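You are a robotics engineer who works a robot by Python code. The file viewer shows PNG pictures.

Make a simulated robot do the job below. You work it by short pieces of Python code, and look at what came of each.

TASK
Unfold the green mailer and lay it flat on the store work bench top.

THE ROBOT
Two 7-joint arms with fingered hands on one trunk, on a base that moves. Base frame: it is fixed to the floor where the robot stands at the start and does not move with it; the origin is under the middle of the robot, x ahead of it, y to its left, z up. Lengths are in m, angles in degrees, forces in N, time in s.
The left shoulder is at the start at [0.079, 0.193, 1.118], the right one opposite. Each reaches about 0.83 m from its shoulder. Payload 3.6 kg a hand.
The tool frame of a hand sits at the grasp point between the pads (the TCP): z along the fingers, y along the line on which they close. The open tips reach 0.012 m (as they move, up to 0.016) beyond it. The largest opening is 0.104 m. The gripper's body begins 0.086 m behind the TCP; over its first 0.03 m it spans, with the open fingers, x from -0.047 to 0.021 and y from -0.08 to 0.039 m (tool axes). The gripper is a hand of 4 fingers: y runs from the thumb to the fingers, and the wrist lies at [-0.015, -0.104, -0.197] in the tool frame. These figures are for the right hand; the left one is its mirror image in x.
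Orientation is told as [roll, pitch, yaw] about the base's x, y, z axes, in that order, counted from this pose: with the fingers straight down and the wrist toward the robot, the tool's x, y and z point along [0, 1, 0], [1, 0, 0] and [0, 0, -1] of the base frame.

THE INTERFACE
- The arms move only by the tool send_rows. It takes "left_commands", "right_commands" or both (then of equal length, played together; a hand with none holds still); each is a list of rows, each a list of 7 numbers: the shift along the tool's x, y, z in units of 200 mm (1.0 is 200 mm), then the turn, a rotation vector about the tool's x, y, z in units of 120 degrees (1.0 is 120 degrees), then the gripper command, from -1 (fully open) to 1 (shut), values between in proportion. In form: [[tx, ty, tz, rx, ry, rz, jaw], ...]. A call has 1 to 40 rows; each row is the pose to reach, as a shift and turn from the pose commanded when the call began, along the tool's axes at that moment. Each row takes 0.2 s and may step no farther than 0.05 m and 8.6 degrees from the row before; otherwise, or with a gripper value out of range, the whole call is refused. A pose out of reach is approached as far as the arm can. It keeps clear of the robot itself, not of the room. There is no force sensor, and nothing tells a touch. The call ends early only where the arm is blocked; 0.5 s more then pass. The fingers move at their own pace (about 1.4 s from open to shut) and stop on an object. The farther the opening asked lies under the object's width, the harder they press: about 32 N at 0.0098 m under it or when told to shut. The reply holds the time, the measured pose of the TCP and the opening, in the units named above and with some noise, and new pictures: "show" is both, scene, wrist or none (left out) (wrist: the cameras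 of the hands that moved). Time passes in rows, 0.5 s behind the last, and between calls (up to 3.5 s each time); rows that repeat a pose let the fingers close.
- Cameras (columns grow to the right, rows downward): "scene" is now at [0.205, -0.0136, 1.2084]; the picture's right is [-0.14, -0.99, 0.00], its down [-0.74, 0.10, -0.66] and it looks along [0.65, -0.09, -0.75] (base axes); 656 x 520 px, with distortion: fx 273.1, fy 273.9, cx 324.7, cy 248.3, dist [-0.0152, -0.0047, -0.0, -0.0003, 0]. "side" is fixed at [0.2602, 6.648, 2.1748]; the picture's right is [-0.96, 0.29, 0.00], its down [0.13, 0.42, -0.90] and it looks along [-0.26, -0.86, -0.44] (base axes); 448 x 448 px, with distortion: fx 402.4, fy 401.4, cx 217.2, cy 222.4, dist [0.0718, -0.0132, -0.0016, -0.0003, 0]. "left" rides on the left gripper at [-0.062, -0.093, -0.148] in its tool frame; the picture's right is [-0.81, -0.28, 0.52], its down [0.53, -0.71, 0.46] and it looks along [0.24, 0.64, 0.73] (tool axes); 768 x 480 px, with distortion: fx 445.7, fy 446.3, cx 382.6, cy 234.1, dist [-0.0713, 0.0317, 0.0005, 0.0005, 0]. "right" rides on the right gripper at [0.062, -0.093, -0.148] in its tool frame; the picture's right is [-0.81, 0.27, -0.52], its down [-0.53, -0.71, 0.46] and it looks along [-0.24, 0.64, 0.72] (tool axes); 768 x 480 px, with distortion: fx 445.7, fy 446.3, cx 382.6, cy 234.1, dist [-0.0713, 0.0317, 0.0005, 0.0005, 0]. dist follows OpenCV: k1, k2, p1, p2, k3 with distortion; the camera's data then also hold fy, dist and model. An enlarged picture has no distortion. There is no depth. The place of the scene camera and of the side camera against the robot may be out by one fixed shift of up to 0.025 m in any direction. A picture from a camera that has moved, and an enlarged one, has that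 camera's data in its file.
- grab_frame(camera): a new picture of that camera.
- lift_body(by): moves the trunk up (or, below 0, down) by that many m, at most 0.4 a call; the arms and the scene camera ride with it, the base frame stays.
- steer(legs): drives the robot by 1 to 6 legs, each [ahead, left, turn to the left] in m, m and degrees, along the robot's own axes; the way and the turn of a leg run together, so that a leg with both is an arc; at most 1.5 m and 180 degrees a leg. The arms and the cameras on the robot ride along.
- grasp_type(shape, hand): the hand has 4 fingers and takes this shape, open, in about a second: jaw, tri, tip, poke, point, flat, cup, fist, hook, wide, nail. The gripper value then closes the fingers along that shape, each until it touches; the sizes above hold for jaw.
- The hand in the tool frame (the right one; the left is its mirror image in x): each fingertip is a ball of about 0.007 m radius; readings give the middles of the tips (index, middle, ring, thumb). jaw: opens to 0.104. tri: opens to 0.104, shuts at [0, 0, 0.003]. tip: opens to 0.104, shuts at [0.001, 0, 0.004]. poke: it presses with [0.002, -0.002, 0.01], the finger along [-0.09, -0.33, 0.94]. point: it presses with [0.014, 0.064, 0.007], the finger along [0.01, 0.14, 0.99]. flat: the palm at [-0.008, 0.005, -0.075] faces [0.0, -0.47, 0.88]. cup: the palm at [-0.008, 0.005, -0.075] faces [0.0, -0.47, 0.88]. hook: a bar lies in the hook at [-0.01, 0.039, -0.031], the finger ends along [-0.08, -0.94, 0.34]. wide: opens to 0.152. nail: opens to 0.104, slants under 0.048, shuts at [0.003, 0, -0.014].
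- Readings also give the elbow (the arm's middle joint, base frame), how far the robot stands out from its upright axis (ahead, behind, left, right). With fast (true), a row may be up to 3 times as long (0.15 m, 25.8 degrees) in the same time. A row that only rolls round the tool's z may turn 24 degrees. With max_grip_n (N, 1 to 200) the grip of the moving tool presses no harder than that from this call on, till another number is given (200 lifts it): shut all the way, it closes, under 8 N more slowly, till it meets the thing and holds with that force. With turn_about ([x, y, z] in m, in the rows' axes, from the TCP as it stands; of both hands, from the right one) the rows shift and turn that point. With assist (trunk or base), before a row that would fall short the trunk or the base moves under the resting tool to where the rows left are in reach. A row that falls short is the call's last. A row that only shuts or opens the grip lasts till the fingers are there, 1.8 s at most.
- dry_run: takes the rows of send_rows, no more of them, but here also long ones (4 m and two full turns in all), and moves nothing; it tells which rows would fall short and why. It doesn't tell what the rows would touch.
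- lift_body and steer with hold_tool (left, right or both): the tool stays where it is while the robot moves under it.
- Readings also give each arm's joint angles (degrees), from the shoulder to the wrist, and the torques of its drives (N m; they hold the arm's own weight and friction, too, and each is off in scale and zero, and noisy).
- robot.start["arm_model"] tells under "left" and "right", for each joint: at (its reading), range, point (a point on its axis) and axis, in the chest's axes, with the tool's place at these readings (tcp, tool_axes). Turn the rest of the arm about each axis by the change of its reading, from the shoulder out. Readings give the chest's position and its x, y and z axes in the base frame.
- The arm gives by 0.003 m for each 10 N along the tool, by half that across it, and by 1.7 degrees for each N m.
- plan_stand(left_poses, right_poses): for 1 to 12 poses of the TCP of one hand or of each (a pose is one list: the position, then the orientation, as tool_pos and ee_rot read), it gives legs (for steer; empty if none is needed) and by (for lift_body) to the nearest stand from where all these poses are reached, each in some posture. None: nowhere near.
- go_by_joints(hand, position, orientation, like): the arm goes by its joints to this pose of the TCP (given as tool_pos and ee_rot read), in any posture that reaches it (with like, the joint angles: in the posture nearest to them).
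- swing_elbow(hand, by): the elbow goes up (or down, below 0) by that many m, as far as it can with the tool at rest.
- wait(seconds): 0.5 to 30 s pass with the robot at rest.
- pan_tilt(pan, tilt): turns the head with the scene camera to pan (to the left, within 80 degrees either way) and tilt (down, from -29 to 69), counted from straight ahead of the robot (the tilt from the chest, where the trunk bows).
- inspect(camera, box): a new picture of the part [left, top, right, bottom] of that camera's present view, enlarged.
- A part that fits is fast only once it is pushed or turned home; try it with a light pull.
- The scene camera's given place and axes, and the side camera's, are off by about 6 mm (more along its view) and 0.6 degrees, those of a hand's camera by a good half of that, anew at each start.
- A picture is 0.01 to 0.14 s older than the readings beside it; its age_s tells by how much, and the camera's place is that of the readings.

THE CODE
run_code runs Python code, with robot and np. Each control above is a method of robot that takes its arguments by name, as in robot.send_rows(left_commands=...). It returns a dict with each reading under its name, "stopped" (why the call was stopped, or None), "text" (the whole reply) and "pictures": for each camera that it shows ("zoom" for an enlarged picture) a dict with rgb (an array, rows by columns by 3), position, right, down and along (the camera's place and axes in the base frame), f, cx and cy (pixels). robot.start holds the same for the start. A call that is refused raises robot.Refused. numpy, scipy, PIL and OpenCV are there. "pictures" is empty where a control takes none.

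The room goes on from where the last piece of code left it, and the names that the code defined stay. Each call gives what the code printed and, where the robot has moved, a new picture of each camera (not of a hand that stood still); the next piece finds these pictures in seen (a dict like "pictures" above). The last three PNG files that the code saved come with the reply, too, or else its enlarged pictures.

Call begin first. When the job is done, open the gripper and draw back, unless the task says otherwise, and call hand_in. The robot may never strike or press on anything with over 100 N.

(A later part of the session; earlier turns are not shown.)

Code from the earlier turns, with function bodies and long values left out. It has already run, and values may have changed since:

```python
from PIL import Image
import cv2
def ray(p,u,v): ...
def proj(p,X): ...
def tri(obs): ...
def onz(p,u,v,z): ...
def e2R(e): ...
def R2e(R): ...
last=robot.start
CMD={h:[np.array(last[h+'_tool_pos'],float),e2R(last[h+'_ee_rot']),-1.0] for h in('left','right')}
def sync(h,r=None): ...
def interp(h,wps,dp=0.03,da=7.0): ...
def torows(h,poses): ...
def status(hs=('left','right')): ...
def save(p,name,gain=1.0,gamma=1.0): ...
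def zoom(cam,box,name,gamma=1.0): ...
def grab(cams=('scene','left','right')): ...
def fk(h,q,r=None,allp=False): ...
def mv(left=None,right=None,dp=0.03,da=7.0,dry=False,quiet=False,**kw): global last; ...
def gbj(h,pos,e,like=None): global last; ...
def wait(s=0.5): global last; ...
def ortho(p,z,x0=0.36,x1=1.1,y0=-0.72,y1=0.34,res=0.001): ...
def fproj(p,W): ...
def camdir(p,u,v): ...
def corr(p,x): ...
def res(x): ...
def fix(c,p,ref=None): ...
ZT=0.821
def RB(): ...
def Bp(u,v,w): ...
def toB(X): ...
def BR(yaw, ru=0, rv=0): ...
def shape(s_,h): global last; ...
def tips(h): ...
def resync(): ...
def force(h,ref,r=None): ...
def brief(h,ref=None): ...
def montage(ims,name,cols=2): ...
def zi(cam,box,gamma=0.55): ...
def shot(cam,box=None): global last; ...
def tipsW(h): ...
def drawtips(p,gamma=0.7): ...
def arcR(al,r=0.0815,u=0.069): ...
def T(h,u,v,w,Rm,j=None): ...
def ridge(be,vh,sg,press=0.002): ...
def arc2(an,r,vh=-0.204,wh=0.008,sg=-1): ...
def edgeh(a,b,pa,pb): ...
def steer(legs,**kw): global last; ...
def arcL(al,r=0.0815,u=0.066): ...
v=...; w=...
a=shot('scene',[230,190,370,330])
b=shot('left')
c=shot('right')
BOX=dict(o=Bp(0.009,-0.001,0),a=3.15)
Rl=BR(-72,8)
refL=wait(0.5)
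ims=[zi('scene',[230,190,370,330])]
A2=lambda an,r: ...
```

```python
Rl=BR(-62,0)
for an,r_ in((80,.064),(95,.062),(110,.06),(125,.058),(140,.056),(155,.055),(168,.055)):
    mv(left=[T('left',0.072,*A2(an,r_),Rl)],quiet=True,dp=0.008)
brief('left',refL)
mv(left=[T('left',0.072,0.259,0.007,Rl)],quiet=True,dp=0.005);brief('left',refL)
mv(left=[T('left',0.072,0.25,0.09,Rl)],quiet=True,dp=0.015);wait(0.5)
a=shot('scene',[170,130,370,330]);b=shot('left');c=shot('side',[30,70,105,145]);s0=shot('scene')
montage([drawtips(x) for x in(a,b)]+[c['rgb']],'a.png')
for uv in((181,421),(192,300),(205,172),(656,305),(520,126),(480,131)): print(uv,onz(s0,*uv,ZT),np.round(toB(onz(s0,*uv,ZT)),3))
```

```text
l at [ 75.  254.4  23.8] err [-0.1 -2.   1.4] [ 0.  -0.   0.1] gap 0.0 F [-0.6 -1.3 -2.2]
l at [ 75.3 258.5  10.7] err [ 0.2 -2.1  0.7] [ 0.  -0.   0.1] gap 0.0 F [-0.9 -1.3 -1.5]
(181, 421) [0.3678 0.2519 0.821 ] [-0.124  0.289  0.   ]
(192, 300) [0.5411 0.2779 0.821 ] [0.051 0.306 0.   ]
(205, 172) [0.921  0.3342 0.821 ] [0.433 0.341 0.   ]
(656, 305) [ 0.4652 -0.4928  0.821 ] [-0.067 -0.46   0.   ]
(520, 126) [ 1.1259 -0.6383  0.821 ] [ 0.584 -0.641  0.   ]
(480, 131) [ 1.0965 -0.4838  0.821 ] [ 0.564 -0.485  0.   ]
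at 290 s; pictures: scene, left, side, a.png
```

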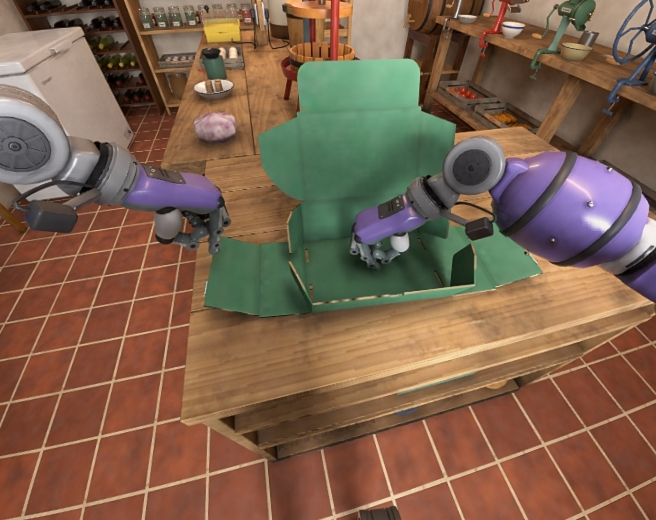

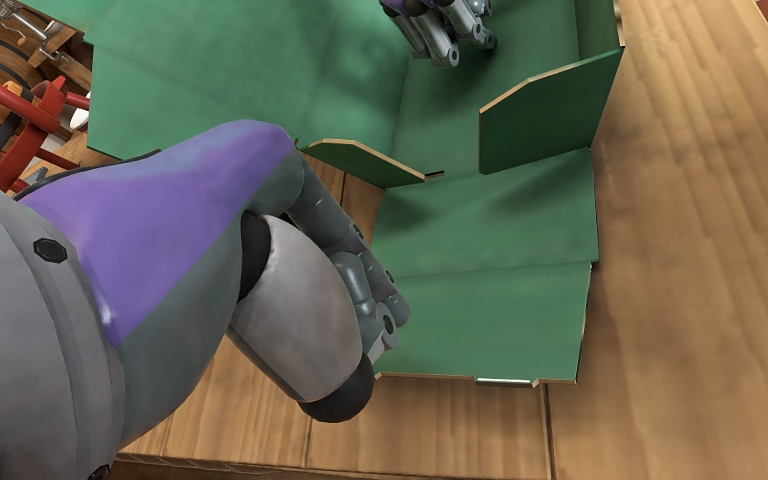

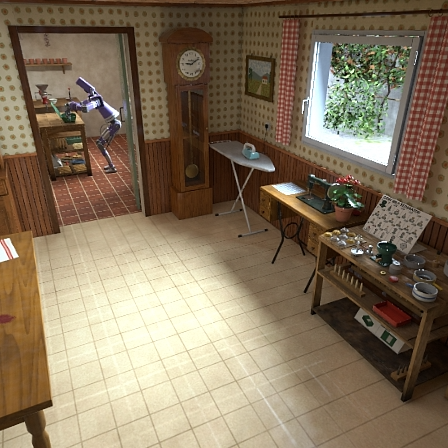

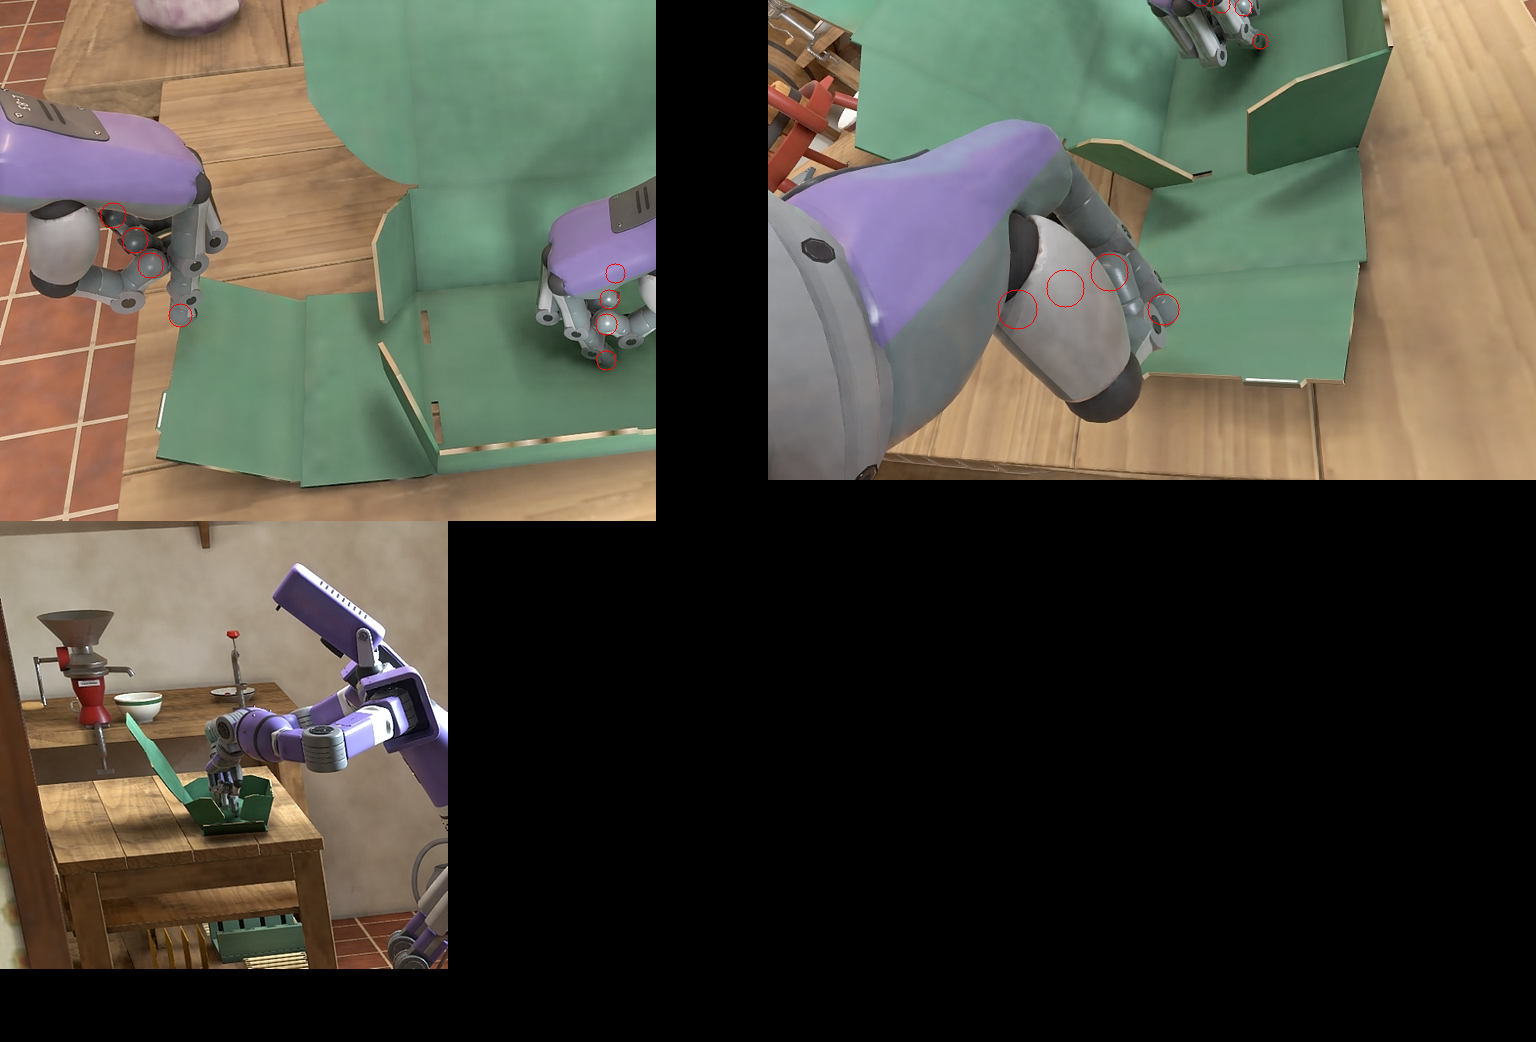

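```python
for n,o in dict(backTop=[(a,411,194),(b,301,151)],backBot=[(a,420,288),(b,386,189)],earBtip=[(a,384,321),(b,425,180)],frontTop=[(a,438,453),(b,624,47)],frontBot=[(a,433,473),(b,590,148)],freeF=[(a,156,457),(b,577,380)],outF=[(a,302,485),(b,598,261)]).items():
    X,e=tri(o);print(n,np.round(toB(X)*1000,1),e)
def earpt(front,sg,lean,ga,h=0.055,r=0.047,off=0.0085):
    l=np.radians(lean);g_=np.radians(ga);s_=1 if front else -1
    o=np.array([0.0015 if front else 0.1545,sg*0.114,0.002])
    eh=np.array([-s_*np.sin(l),0,np.cos(l)]);en=np.array([s_*np.cos(l),0,np.sin(l)]);es=np.array([0,sg,0.])
    return o+h*eh+r*(np.cos(g_)*en+np.sin(g_)*es)+off*(np.sin(g_)*en-np.cos(g_)*es)
Rl=BR(-55,0)
p0=earpt(True,1,21,8);print(p0)
mv(left=[T('left',0.06,0.22,0.135,Rl),T('left',p0[0],p0[1],0.135,Rl)],quiet=True);refL=wait(0.5)
mv(left=[T('left',*p0,Rl)],quiet=True,dp=0.012);brief('left',refL)
ims=[zi('scene',[230,200,370,340])]
mv(left=[T('left',*earpt(True,1,21,g_),Rl) for g_ in range(16,106,8)],quiet=True,dp=0.008);brief('left',refL)
ims.append(zi('scene',[230,200,370,340]))
p1=earpt(True,1,21,65)
mv(left=[T('left',*p1,Rl),T('left',p1[0]+0.02,p1[1]+0.03,0.10,Rl)],quiet=True,dp=0.012);wait(0.5)
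ims.append(zi('scene',[230,200,370,340]))
montage(ims,'a.png')
```

```text
backTop [192.9 110.9  63.8] [0.0001, 0.0001]
backBot [158.6 110.8  -1.2] [0.0017, 0.0017]
earBtip [100.7 138.4  32.7] [0.0006, 0.0006]
frontTop [-26.4 115.3  72.4] [0.0007, 0.0007]
frontBot [  1.5 117.2   2.9] [0.0003, 0.0003]
freeF [  8.  267.3  45.2] [0.0008, 0.0008]
outF [  2.5 195.4   4.8] [0.0011, 0.0011]
[0.0263 0.1121 0.0705]
l at [ 28.9 113.   73.7] err [-0.4 -1.1  0.2] [-0.1  0.1 -0.2] gap 0.0 F [-1.2  1.3  2.5]
l at [-18.9 163.5  56.7] err [-0.7 -0.2  1.5] [-0.  -0.1 -0.1] gap 0.0 F [-1.8 -0.4 -0.9]
at 299 s; pictures: scene, left, side, a.png
```

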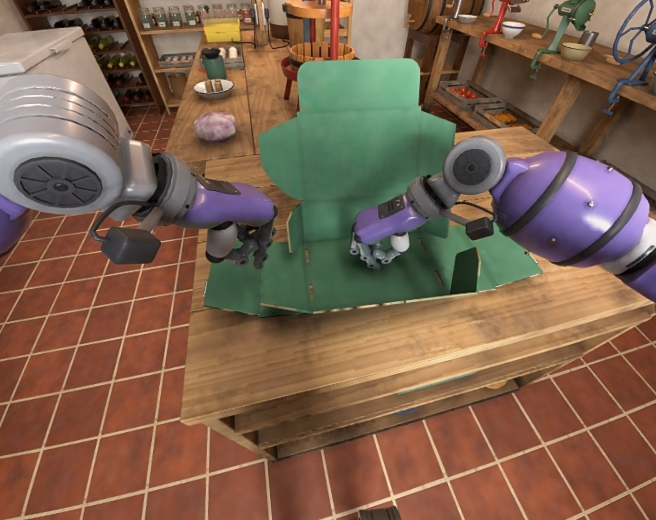

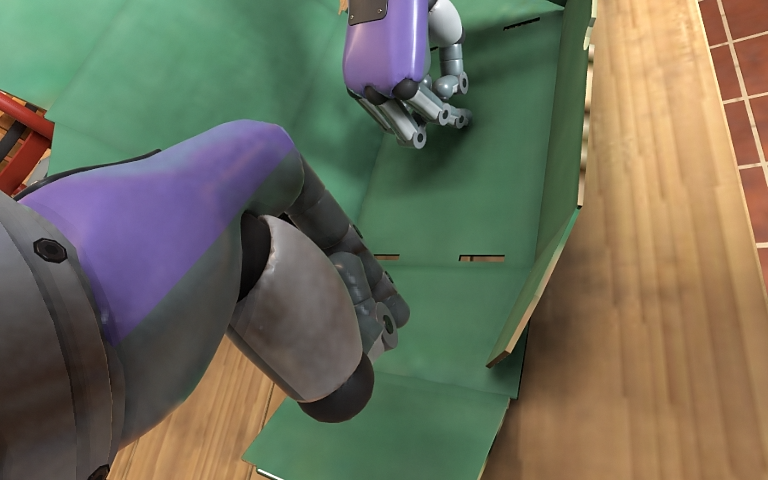

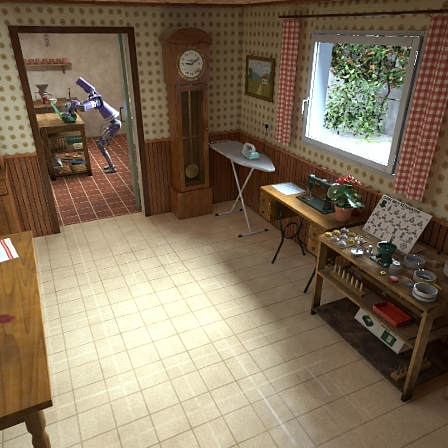

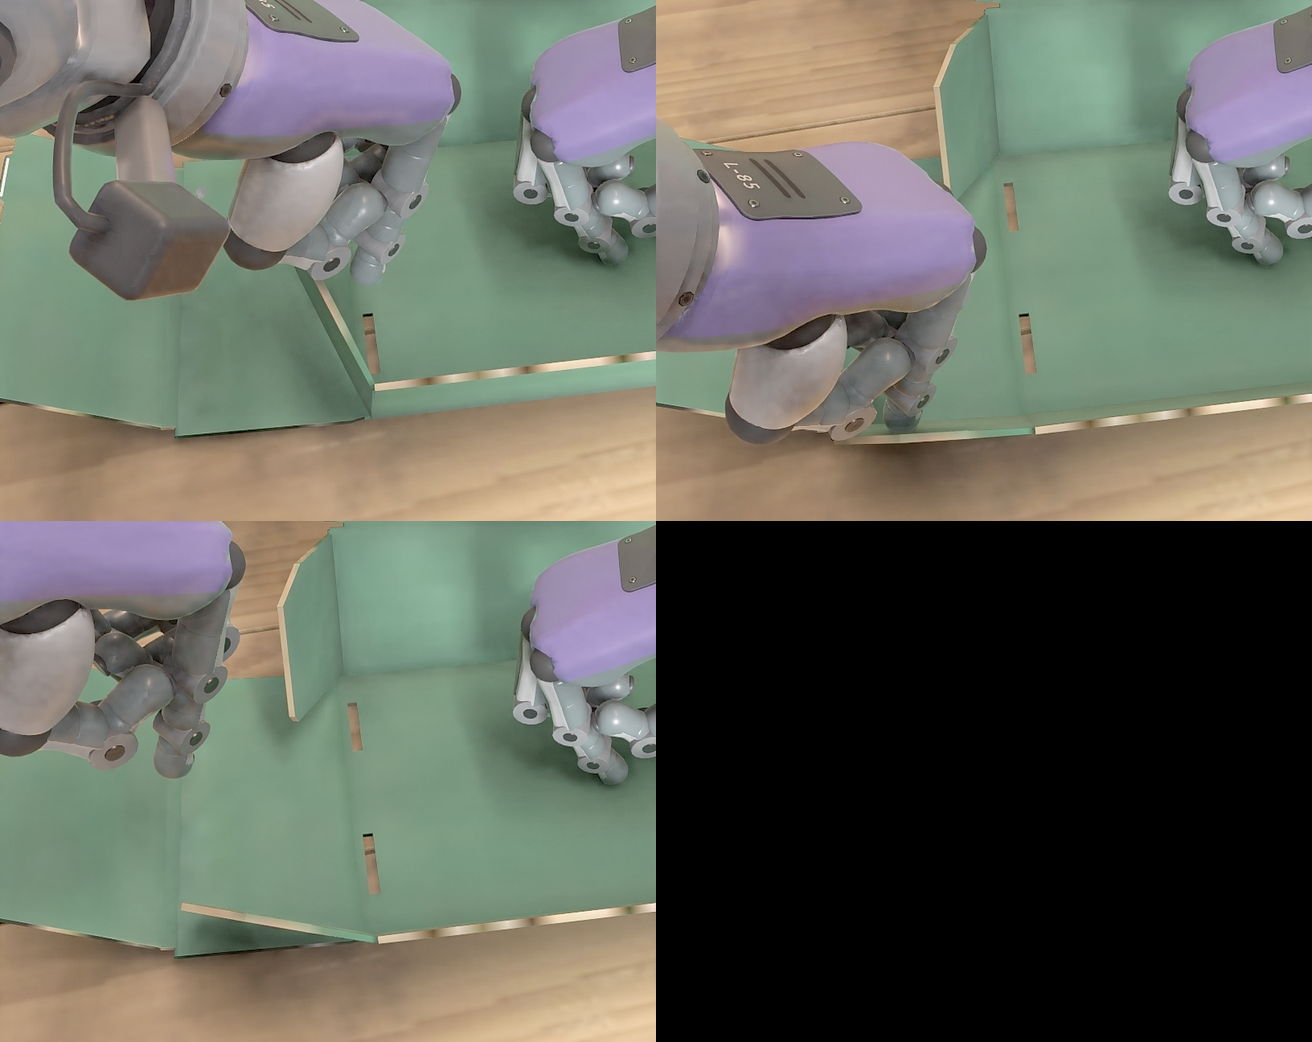

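```python
Rl=BR(-35,0,-32)
print(R2e(Rl),Rl[:,2]@RB())
p0=earpt(False,1,29,6,h=0.048,r=0.05);print(p0)
path=[T('left',0.06,0.15,0.125,Rl),T('left',p0[0]-0.02,p0[1],0.115,Rl),T('left',*p0,Rl)]+[T('left',*earpt(False,1,29,g_,h=0.048,r=0.05),Rl) for g_ in range(14,92,8)]
ok=mv(left=path,dry=True)
if ok:
    mv(left=path[:2],quiet=True);refL=wait(0.5);status(['left'])
    ims=[zi('scene',[200,130,400,330]),zi('side',[40,80,95,135],1)];montage(ims,'a.png')
```

```text
[ 19.7182 -25.7271 -36.3955] [ 0.5299 -0.     -0.848 ]
[0.1335 0.1108 0.0685]
every row is in reach
left fingertips at the last pose, as now bent (base frame): [[0.666, 0.143, 0.872], [0.641, 0.153, 0.916], [0.642, 0.168, 0.926], [0.639, 0.14, 0.907]]
left pos [0.6153, 0.0882, 0.9379] rot [19.6, -25.7, -36.4] gap 0.0 err mm [ 1.  -1.3 -1.7] deg [-0.1  0.1 -0.1] 
   q [105.2, 34.5, -84.2, 128.7, 14.6, -74.9, 57.0] tq [13.3, -0.24, 6.92, 1.6, -0.86, 0.33, 0.02] elbow [0.4108, 0.4376, 1.0423]
at 302 s; pictures: scene, left, side, a.png
```

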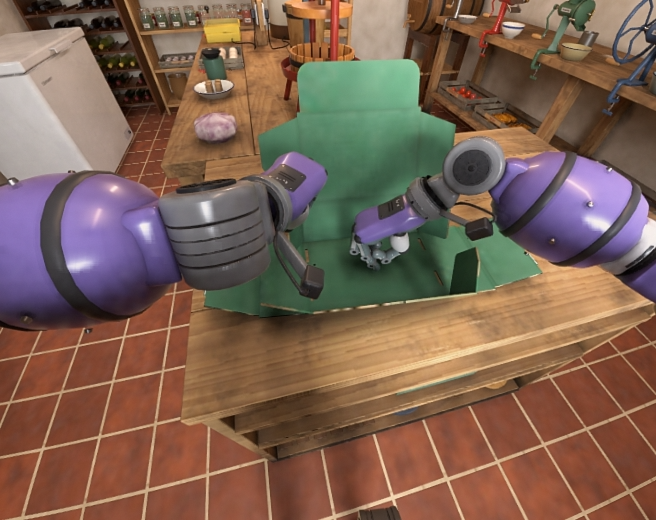

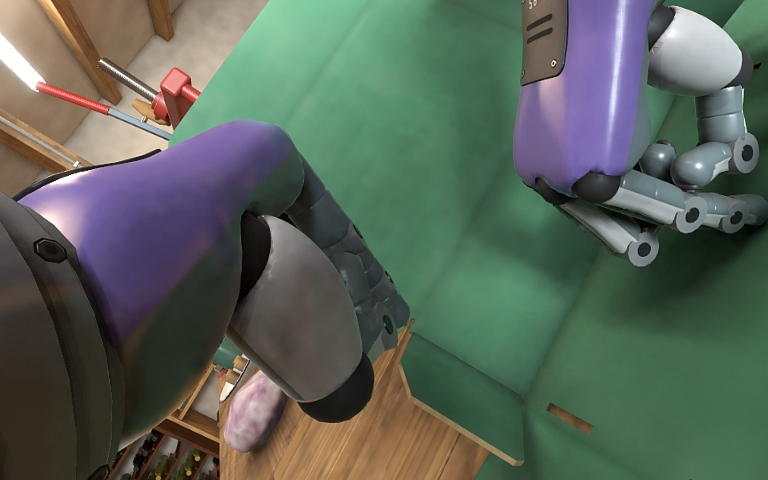

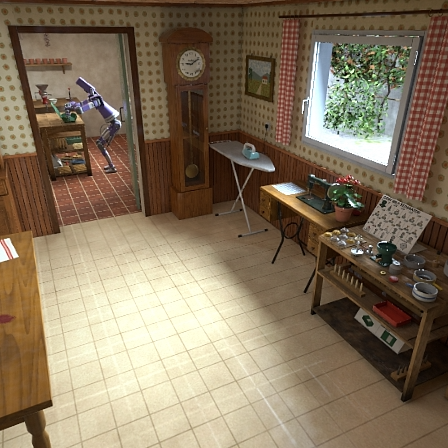

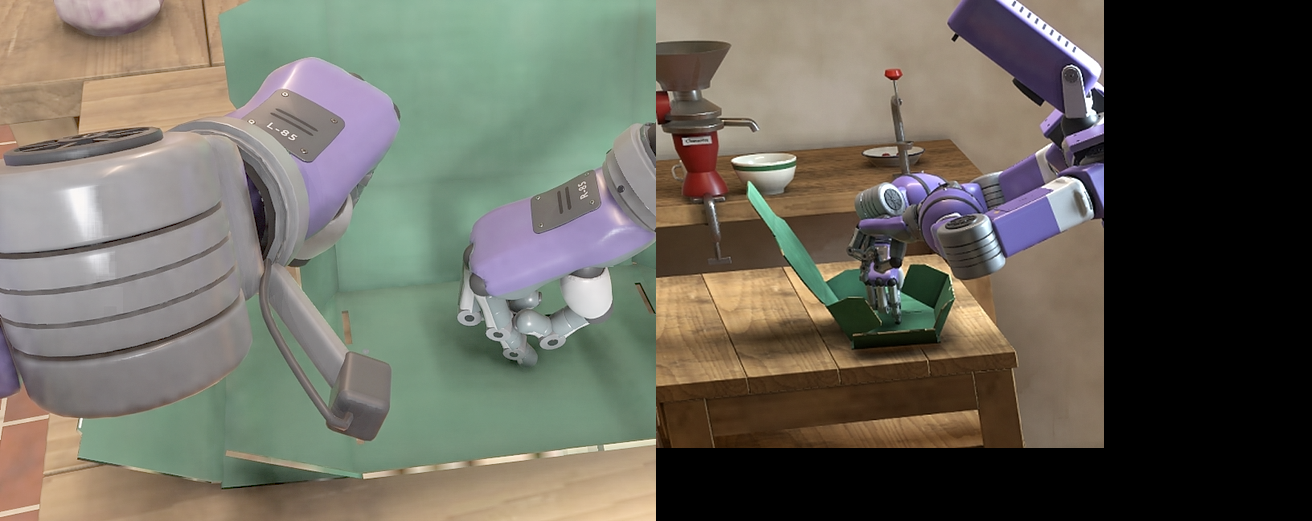

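```python
mv(left=path[2:3],quiet=True,dp=0.012);brief('left',refL)
ims=[zi('left',[250,180,650,480],0.7)]
mv(left=path[3:],quiet=True,dp=0.008);brief('left',refL);wait(2)
ims+=[zi('left',[250,180,650,480],0.7),zi('side',[40,80,95,135],1)]
p1=earpt(False,1,29,55,h=0.048,r=0.05)
mv(left=[T('left',*p1,Rl),T('left',0.09,0.18,0.12,Rl),T('left',0.07,0.22,0.13,BR(-60))],quiet=True,dp=0.02);wait(0.5)
ims.append(zi('scene',[200,130,400,330]))
montage(ims,'a.png')
```

```text
l at [134.7 114.4  72.5] err [1.1 0.8 0.4] [-0.1  0.1 -0.1] gap 0.0 F [-0.4 -0.2  0.6]
l at [168.2 167.4  54.8] err [0.7 1.2 1.4] [-0.1  0.1 -0.1] gap 0.0 F [-2.8  1.4  1.9]
at 311 s; pictures: scene, left, side, a.png
```

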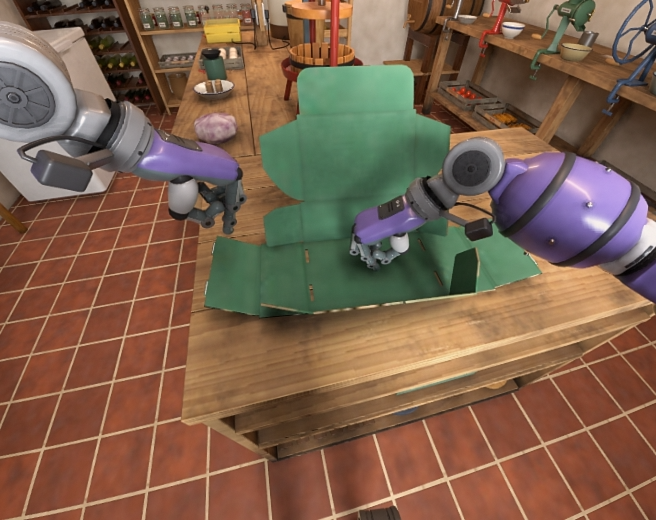

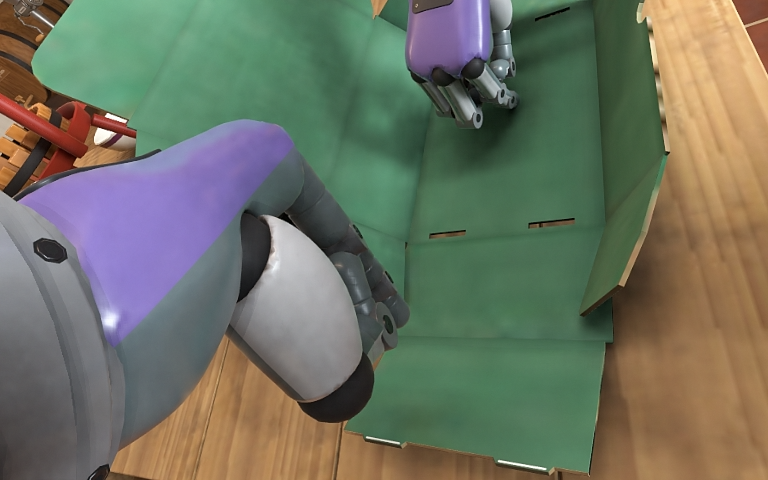

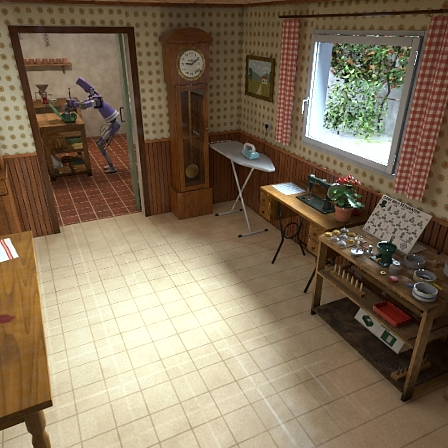

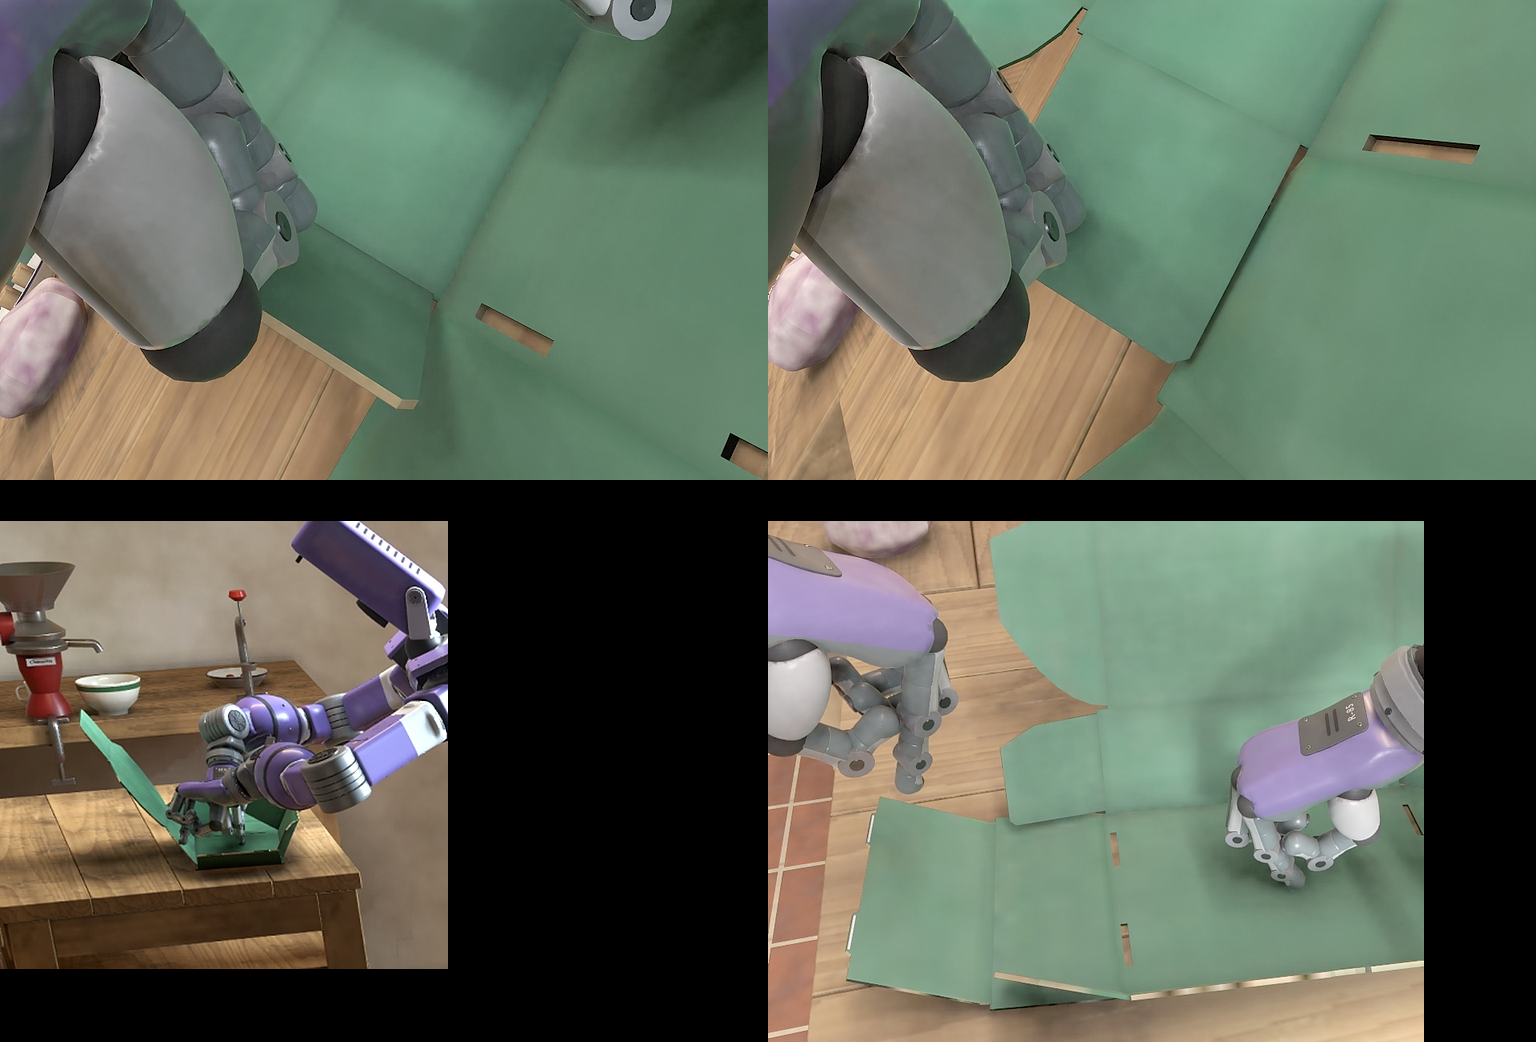

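```python
Rl=BR(-70)
mv(left=[T('left',0.075,0.105,0.13,Rl),T('left',0.075,0.105,0.03,Rl)],quiet=True,dp=0.02);refL=wait(0.5)
mv(left=[T('left',0.075,0.105,0.012,Rl),T('left',0.075,0.105,0.0055,Rl)],quiet=True,dp=0.006);brief('left',refL)
pr=toB(CMD['right'][0])
mv(right=[(Bp(pr[0],pr[1],0.03),None),(Bp(pr[0]-0.01,pr[1]-0.01,0.13),None),T('right',0.05,-0.20,0.15,BR(55))],quiet=True,dp=0.02);wait(0.5);brief('right');print(last['right_fingertips'][0])
a=shot('scene',[380,170,560,320]);b=shot('right')
montage([drawtips(x) for x in(a,b)],'a.png')
```

```text
l at [ 81.  105.6  13.3] err [ 2.7 -0.6  4.8] [-0.1 -0.   0.2] gap 0.0 F [-0.5 -0.8 -6.3]
r at [  51.5 -201.3  153.8] err [-1.3  0.7  0.8] [ 0.1 -0.2  0.1] gap 0.0 
[0.0022, 0.0014, 0.003]
at 320 s; pictures: scene, right, left, side, a.png
```

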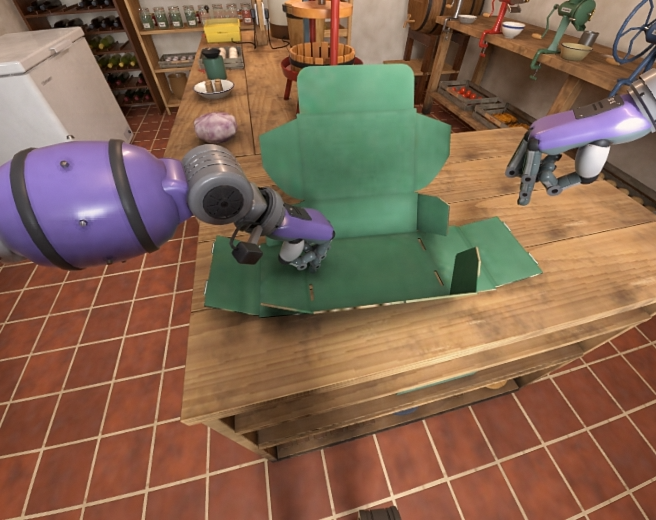

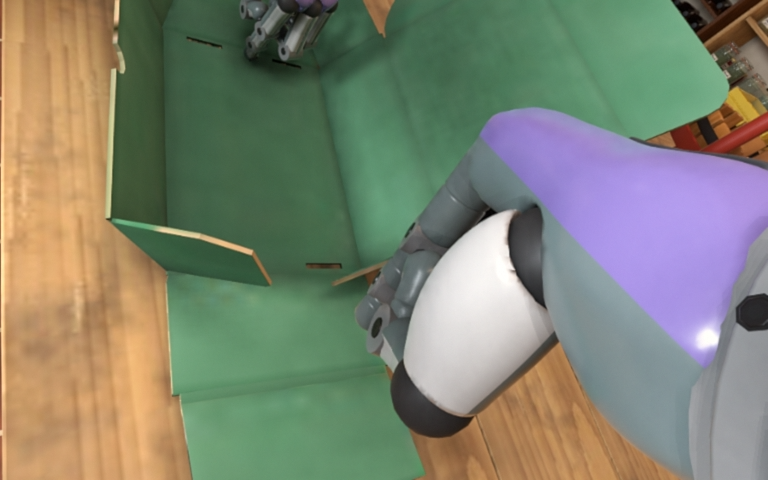

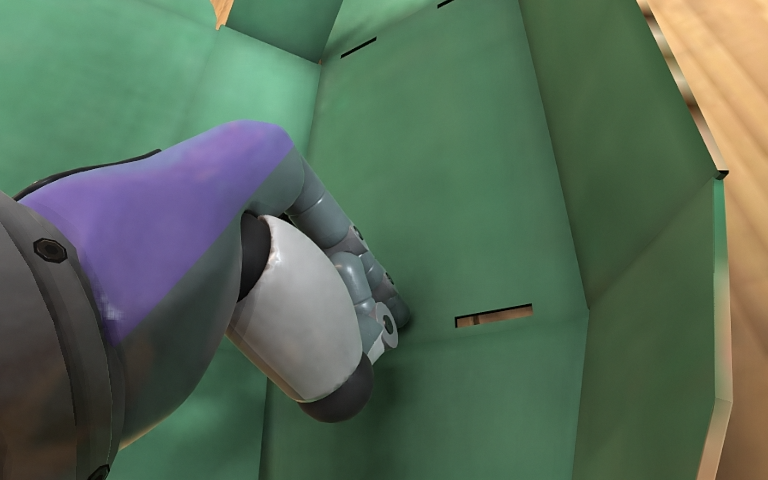

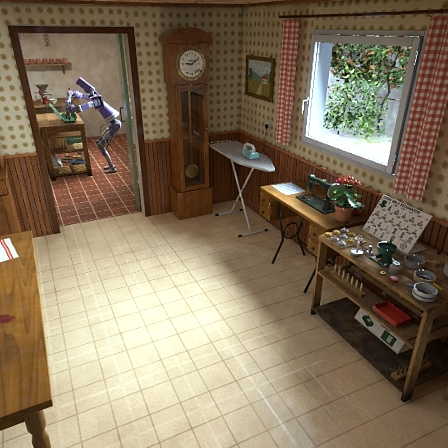

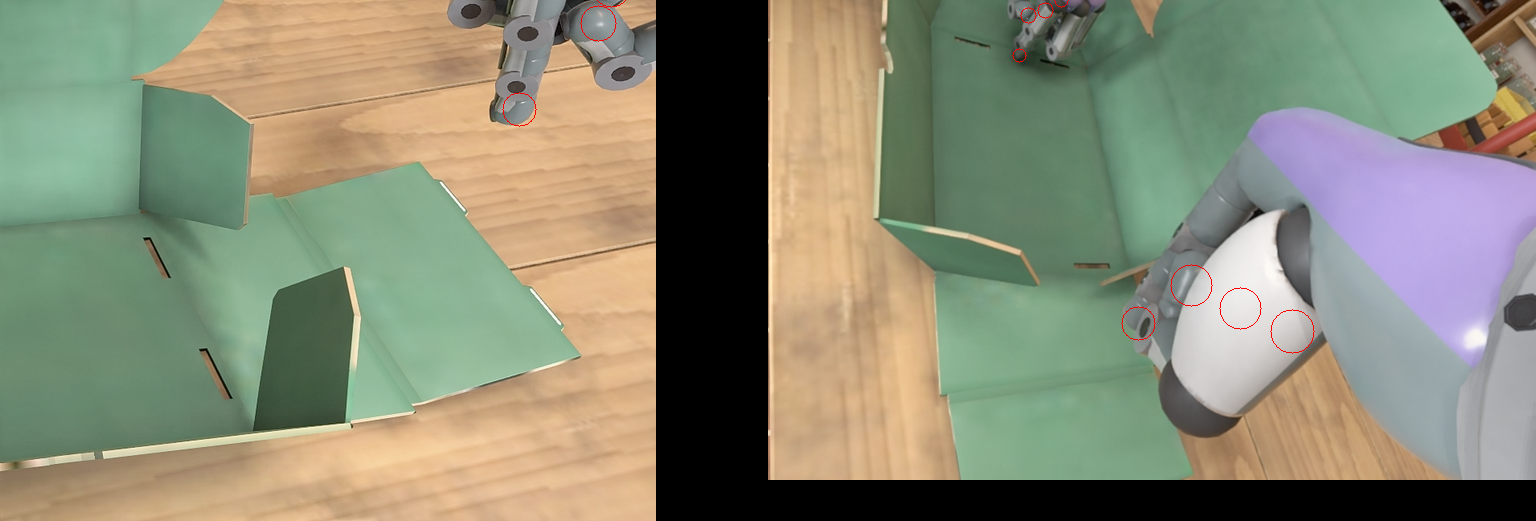

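```python
for n,o in dict(frontTop=[(a,352,426),(b,107,217)],earFtip=[(a,347,267),(b,252,251)],earBtipBot=[(a,246,226),(b,334,284)]).items():
    X,e=tri(o);print(n,np.round(toB(X)*1000,1),e)
print(toB(onz(a,140,211,ZT+0.003)))
Rr=BR(55,0)
p0=earpt(True,-1,27,6);print(p0)
mv(right=[T('right',p0[0],p0[1],0.14,Rr)],quiet=True);refR=wait(0.5)
mv(right=[T('right',*p0,Rr)],quiet=True,dp=0.012);brief('right',refR)
ims=[zi('scene',[380,170,560,320])]
mv(right=[T('right',*earpt(True,-1,27,g_),Rr) for g_ in range(14,100,8)],quiet=True,dp=0.008);brief('right',refR);wait(2)
ims.append(zi('scene',[380,170,560,320]))
p1=earpt(True,-1,27,60)
mv(right=[T('right',*p1,Rr),T('right',p1[0]+0.02,p1[1]-0.02,0.12,Rr)],quiet=True,dp=0.012);wait(0.5)
ims.append(zi('scene',[380,170,560,320]))
montage(ims,'a.png')
```

```text
frontTop [ -39.1 -112.5   71.8] [0.0005, 0.0005]
earFtip [  27.7 -138.8   89.5] [0.0006, 0.0006]
earBtipBot [  98.8 -141.8   44. ] [0.0011, 0.0011]
[ 0.1542 -0.1166  0.003 ]
[ 0.019  -0.1105  0.0726]
r at [  17.4 -114.6   76. ] err [-4.4 -2.1  0.4] [ 0.  -0.3  0.1] gap 0.0 F [-0.5 -0.2  0.9]
r at [ -17.9 -164.2   57.1] err [-2.  -0.7  0.7] [ 0.  -0.3  0.1] gap 0.0 F [-1.2 -1.  -0. ]
at 331 s; pictures: scene, right, side, a.png
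```

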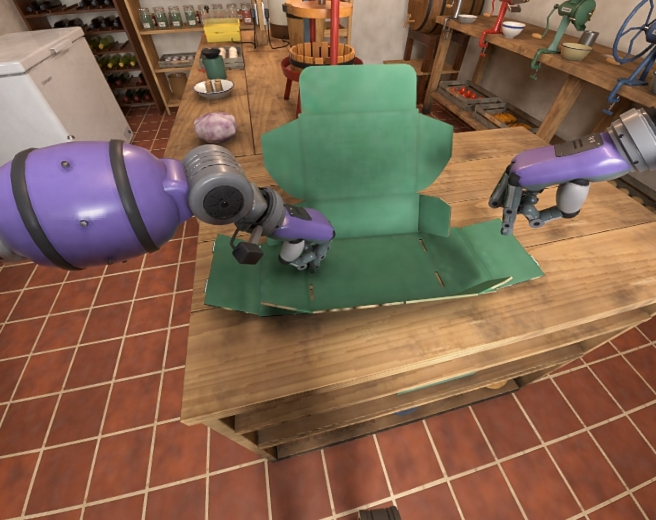

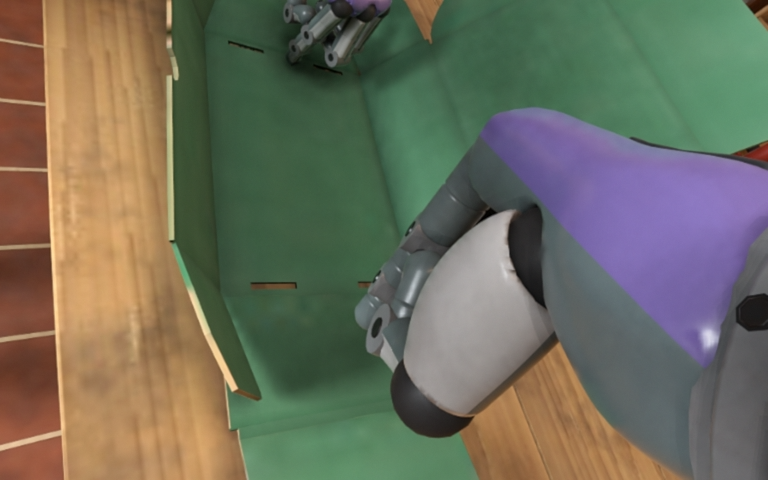

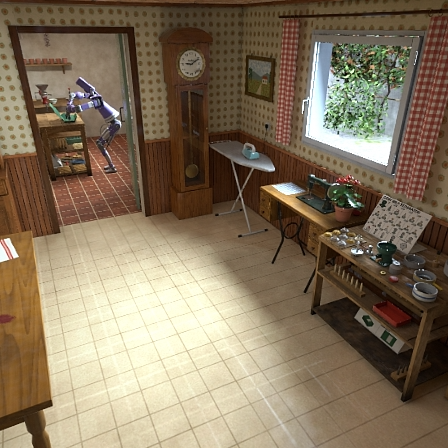

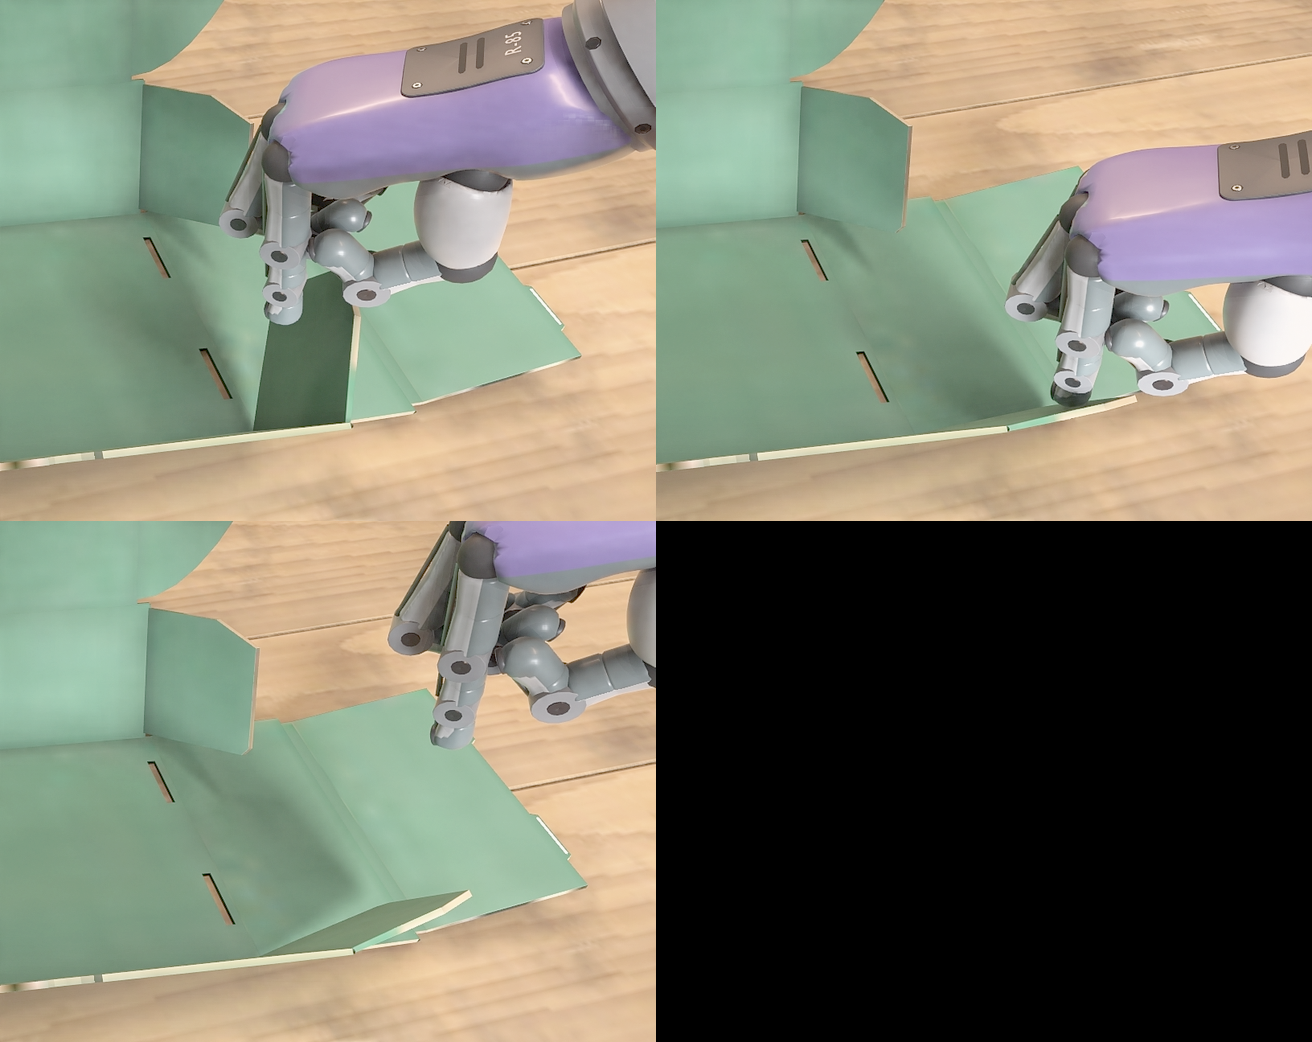

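```python
Rr=BR(35,0,-30)
p0=earpt(False,-1,35,6,h=0.048,r=0.05);print(p0)
path=[T('right',0.06,-0.16,0.135,Rr),T('right',p0[0]-0.015,p0[1],0.125,Rr),T('right',*p0,Rr)]+[T('right',*earpt(False,-1,35,g_,h=0.048,r=0.05),Rr) for g_ in range(14,92,8)]
ok=mv(right=path,dry=True)
if ok:
    mv(right=path[:2],quiet=True);refR=wait(0.5)
    mv(right=path[2:3],quiet=True,dp=0.012);brief('right',refR)
    mv(right=path[3:],quiet=True,dp=0.008);brief('right',refR);wait(2)
    ims=[zi('right',[120,180,520,480],0.7)]
    p1=earpt(False,-1,35,55,h=0.048,r=0.05)
    mv(right=[T('right',*p1,Rr),T('right',0.09,-0.16,0.12,Rr),T('right',0.04,-0.06,0.12,BR(50))],quiet=True,dp=0.02);wait(0.5)
    ims.append(zi('scene',[300,130,560,330]));montage(ims,'a.png')
```

```text
[ 0.1406 -0.1108  0.0704]
every row is in reach
right fingertips at the last pose, as now bent (base frame): [[0.688, -0.186, 0.87], [0.666, -0.199, 0.914], [0.668, -0.214, 0.925], [0.661, -0.186, 0.905]]
r at [ 138.8 -114.1   73.5] err [-2.  -0.5 -0.5] [0.3 0.1 0. ] gap 0.0 F [-3.9 -1.5  2.7]
r at [ 170.  -166.8   51.8] err [-2.5 -0.7  0. ] [ 0.2  0.  -0. ] gap 0.0 F [-3.  -1.1  2.4]
at 344 s; pictures: scene, right, side, a.png
```

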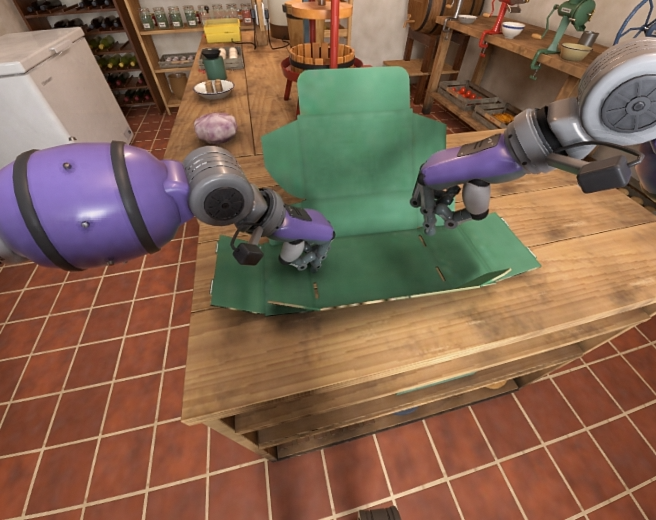

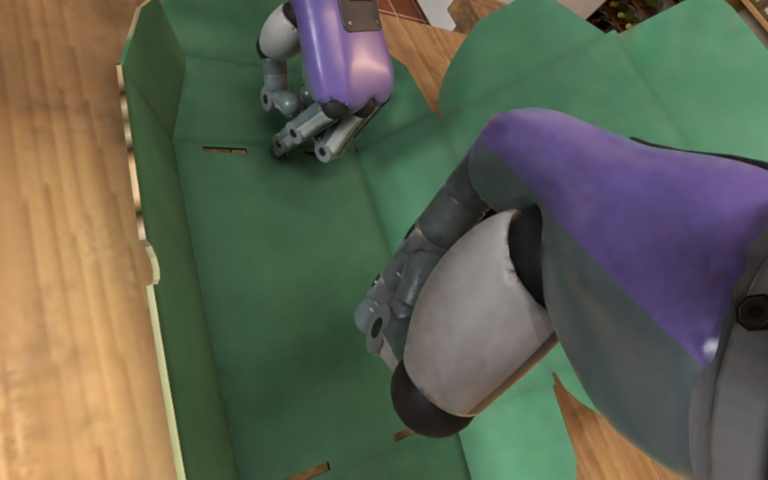

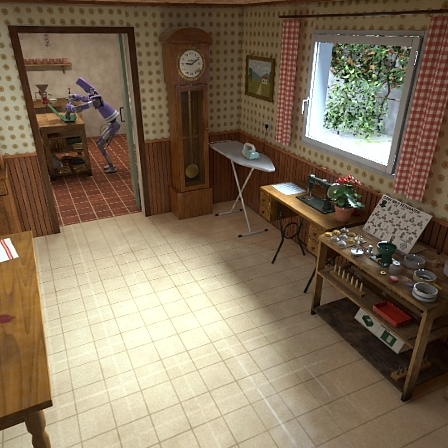

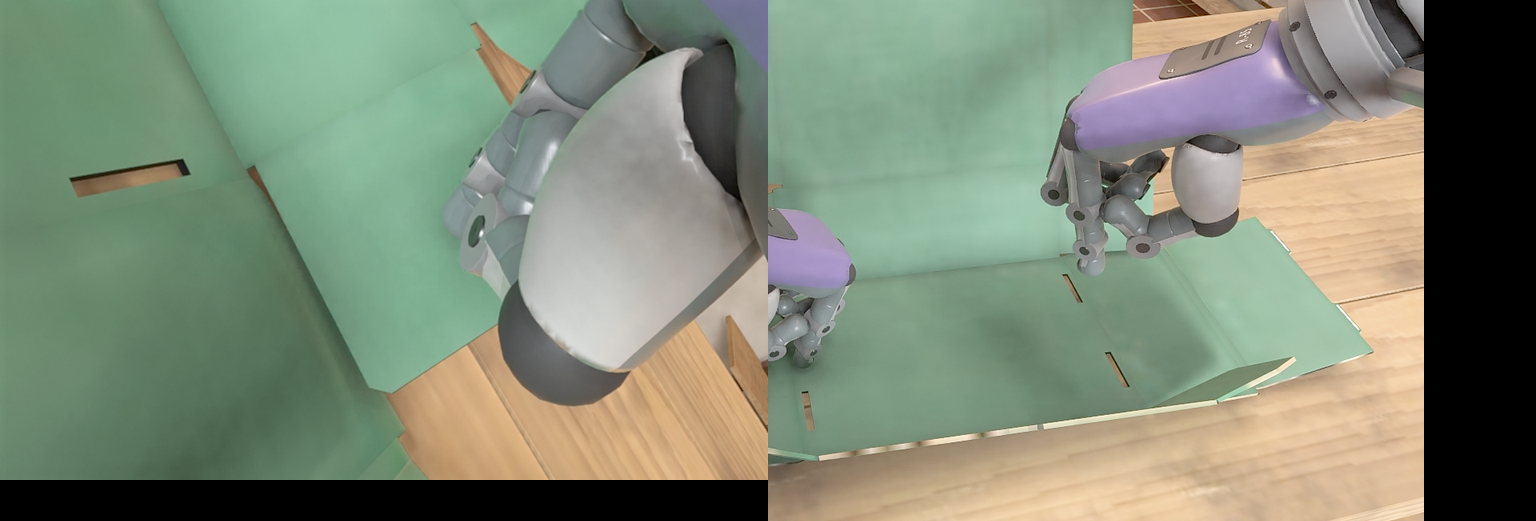

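```python
def outline():
    W=0.118;H=0.078;D=0.156
    segs=[[(0,-W),(0,W),(D,W),(D,-W),(0,-W)]]
    for s_ in(1,-1):
        segs.append([(0,s_*W),(0,s_*0.197),(D,s_*0.197),(D,s_*W)]);segs.append([(0.006,s_*0.204),(0.006,s_*0.279),(D-0.006,s_*0.279),(D-0.006,s_*0.204),(0.006,s_*0.204)])
        for u0 in(0.019,0.106): segs.append([(u0,s_*0.1105),(u0+0.031,s_*0.1105)])
    return segs
def topview(p,name=None,w=0.003,ur=(-0.2,0.55),vr=(-0.42,0.42),res=0.0008,draw=True):
    us=np.arange(ur[1],ur[0],-res);vs=np.arange(vr[1],vr[0],-res)
    U,V=np.meshgrid(us,vs,indexing='ij');Wd=BOX['o']+np.stack([U.ravel(),V.ravel(),np.full(U.size,w)],1)@RB().T
    uv=fproj(p,Wd).reshape(U.shape+(2,)).astype(np.float32)
    im=cv2.remap(p['rgb'],uv[...,0],uv[...,1],cv2.INTER_CUBIC);im=((im/255.)**0.75*255).astype(np.uint8).copy()
    px=lambda u,v:(int(round((vr[1]-v)/res)),int(round((ur[1]-u)/res)))
    if draw:
        for sg_ in outline():
            for p1_,p2_ in zip(sg_,sg_[1:]): cv2.line(im,px(*p1_),px(*p2_),(255,0,0),1)
    for u in np.arange(np.ceil(ur[0]*10)/10,ur[1],0.1):
        for v in np.arange(np.ceil(vr[0]*10)/10,vr[1],0.1):
            cv2.drawMarker(im,px(u,v),(0,0,255),cv2.MARKER_CROSS,7,1)
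            if abs(v-np.ceil(vr[0]*10)/10)<1e-6: cv2.putText(im,'%.1f'%u,(px(u,v)[0]-35,px(u,v)[1]),0,0.45,(0,0,255),1)
            if abs(u-np.ceil(ur[0]*10)/10)<1e-6: cv2.putText(im,'%.1f'%v,(px(u,v)[0]+3,px(u,v)[1]-6),0,0.45,(0,0,255),1)
    if name: Image.fromarray(im).save(name)
    return im
pl=toB(CMD['left'][0])
mv(left=[(Bp(pl[0],pl[1],0.03),None),(Bp(0.07,0.16,0.14),BR(-75))],right=[T('right',0.03,-0.22,0.15,BR(55))],quiet=True,dp=0.02)
shape('jaw','left');wait(0.5)
s0=shot('scene');topview(s0,'a.png')
```

```text
left jaw [[-0.0059, 0.0566, 0.0029], [0.0107, 0.0539, 0.0051], [0.0274, 0.0521, 0.0025], [0.0001, -0.058, 0.0019]]
at 348 s; pictures: scene, right, left, side, a.png
```

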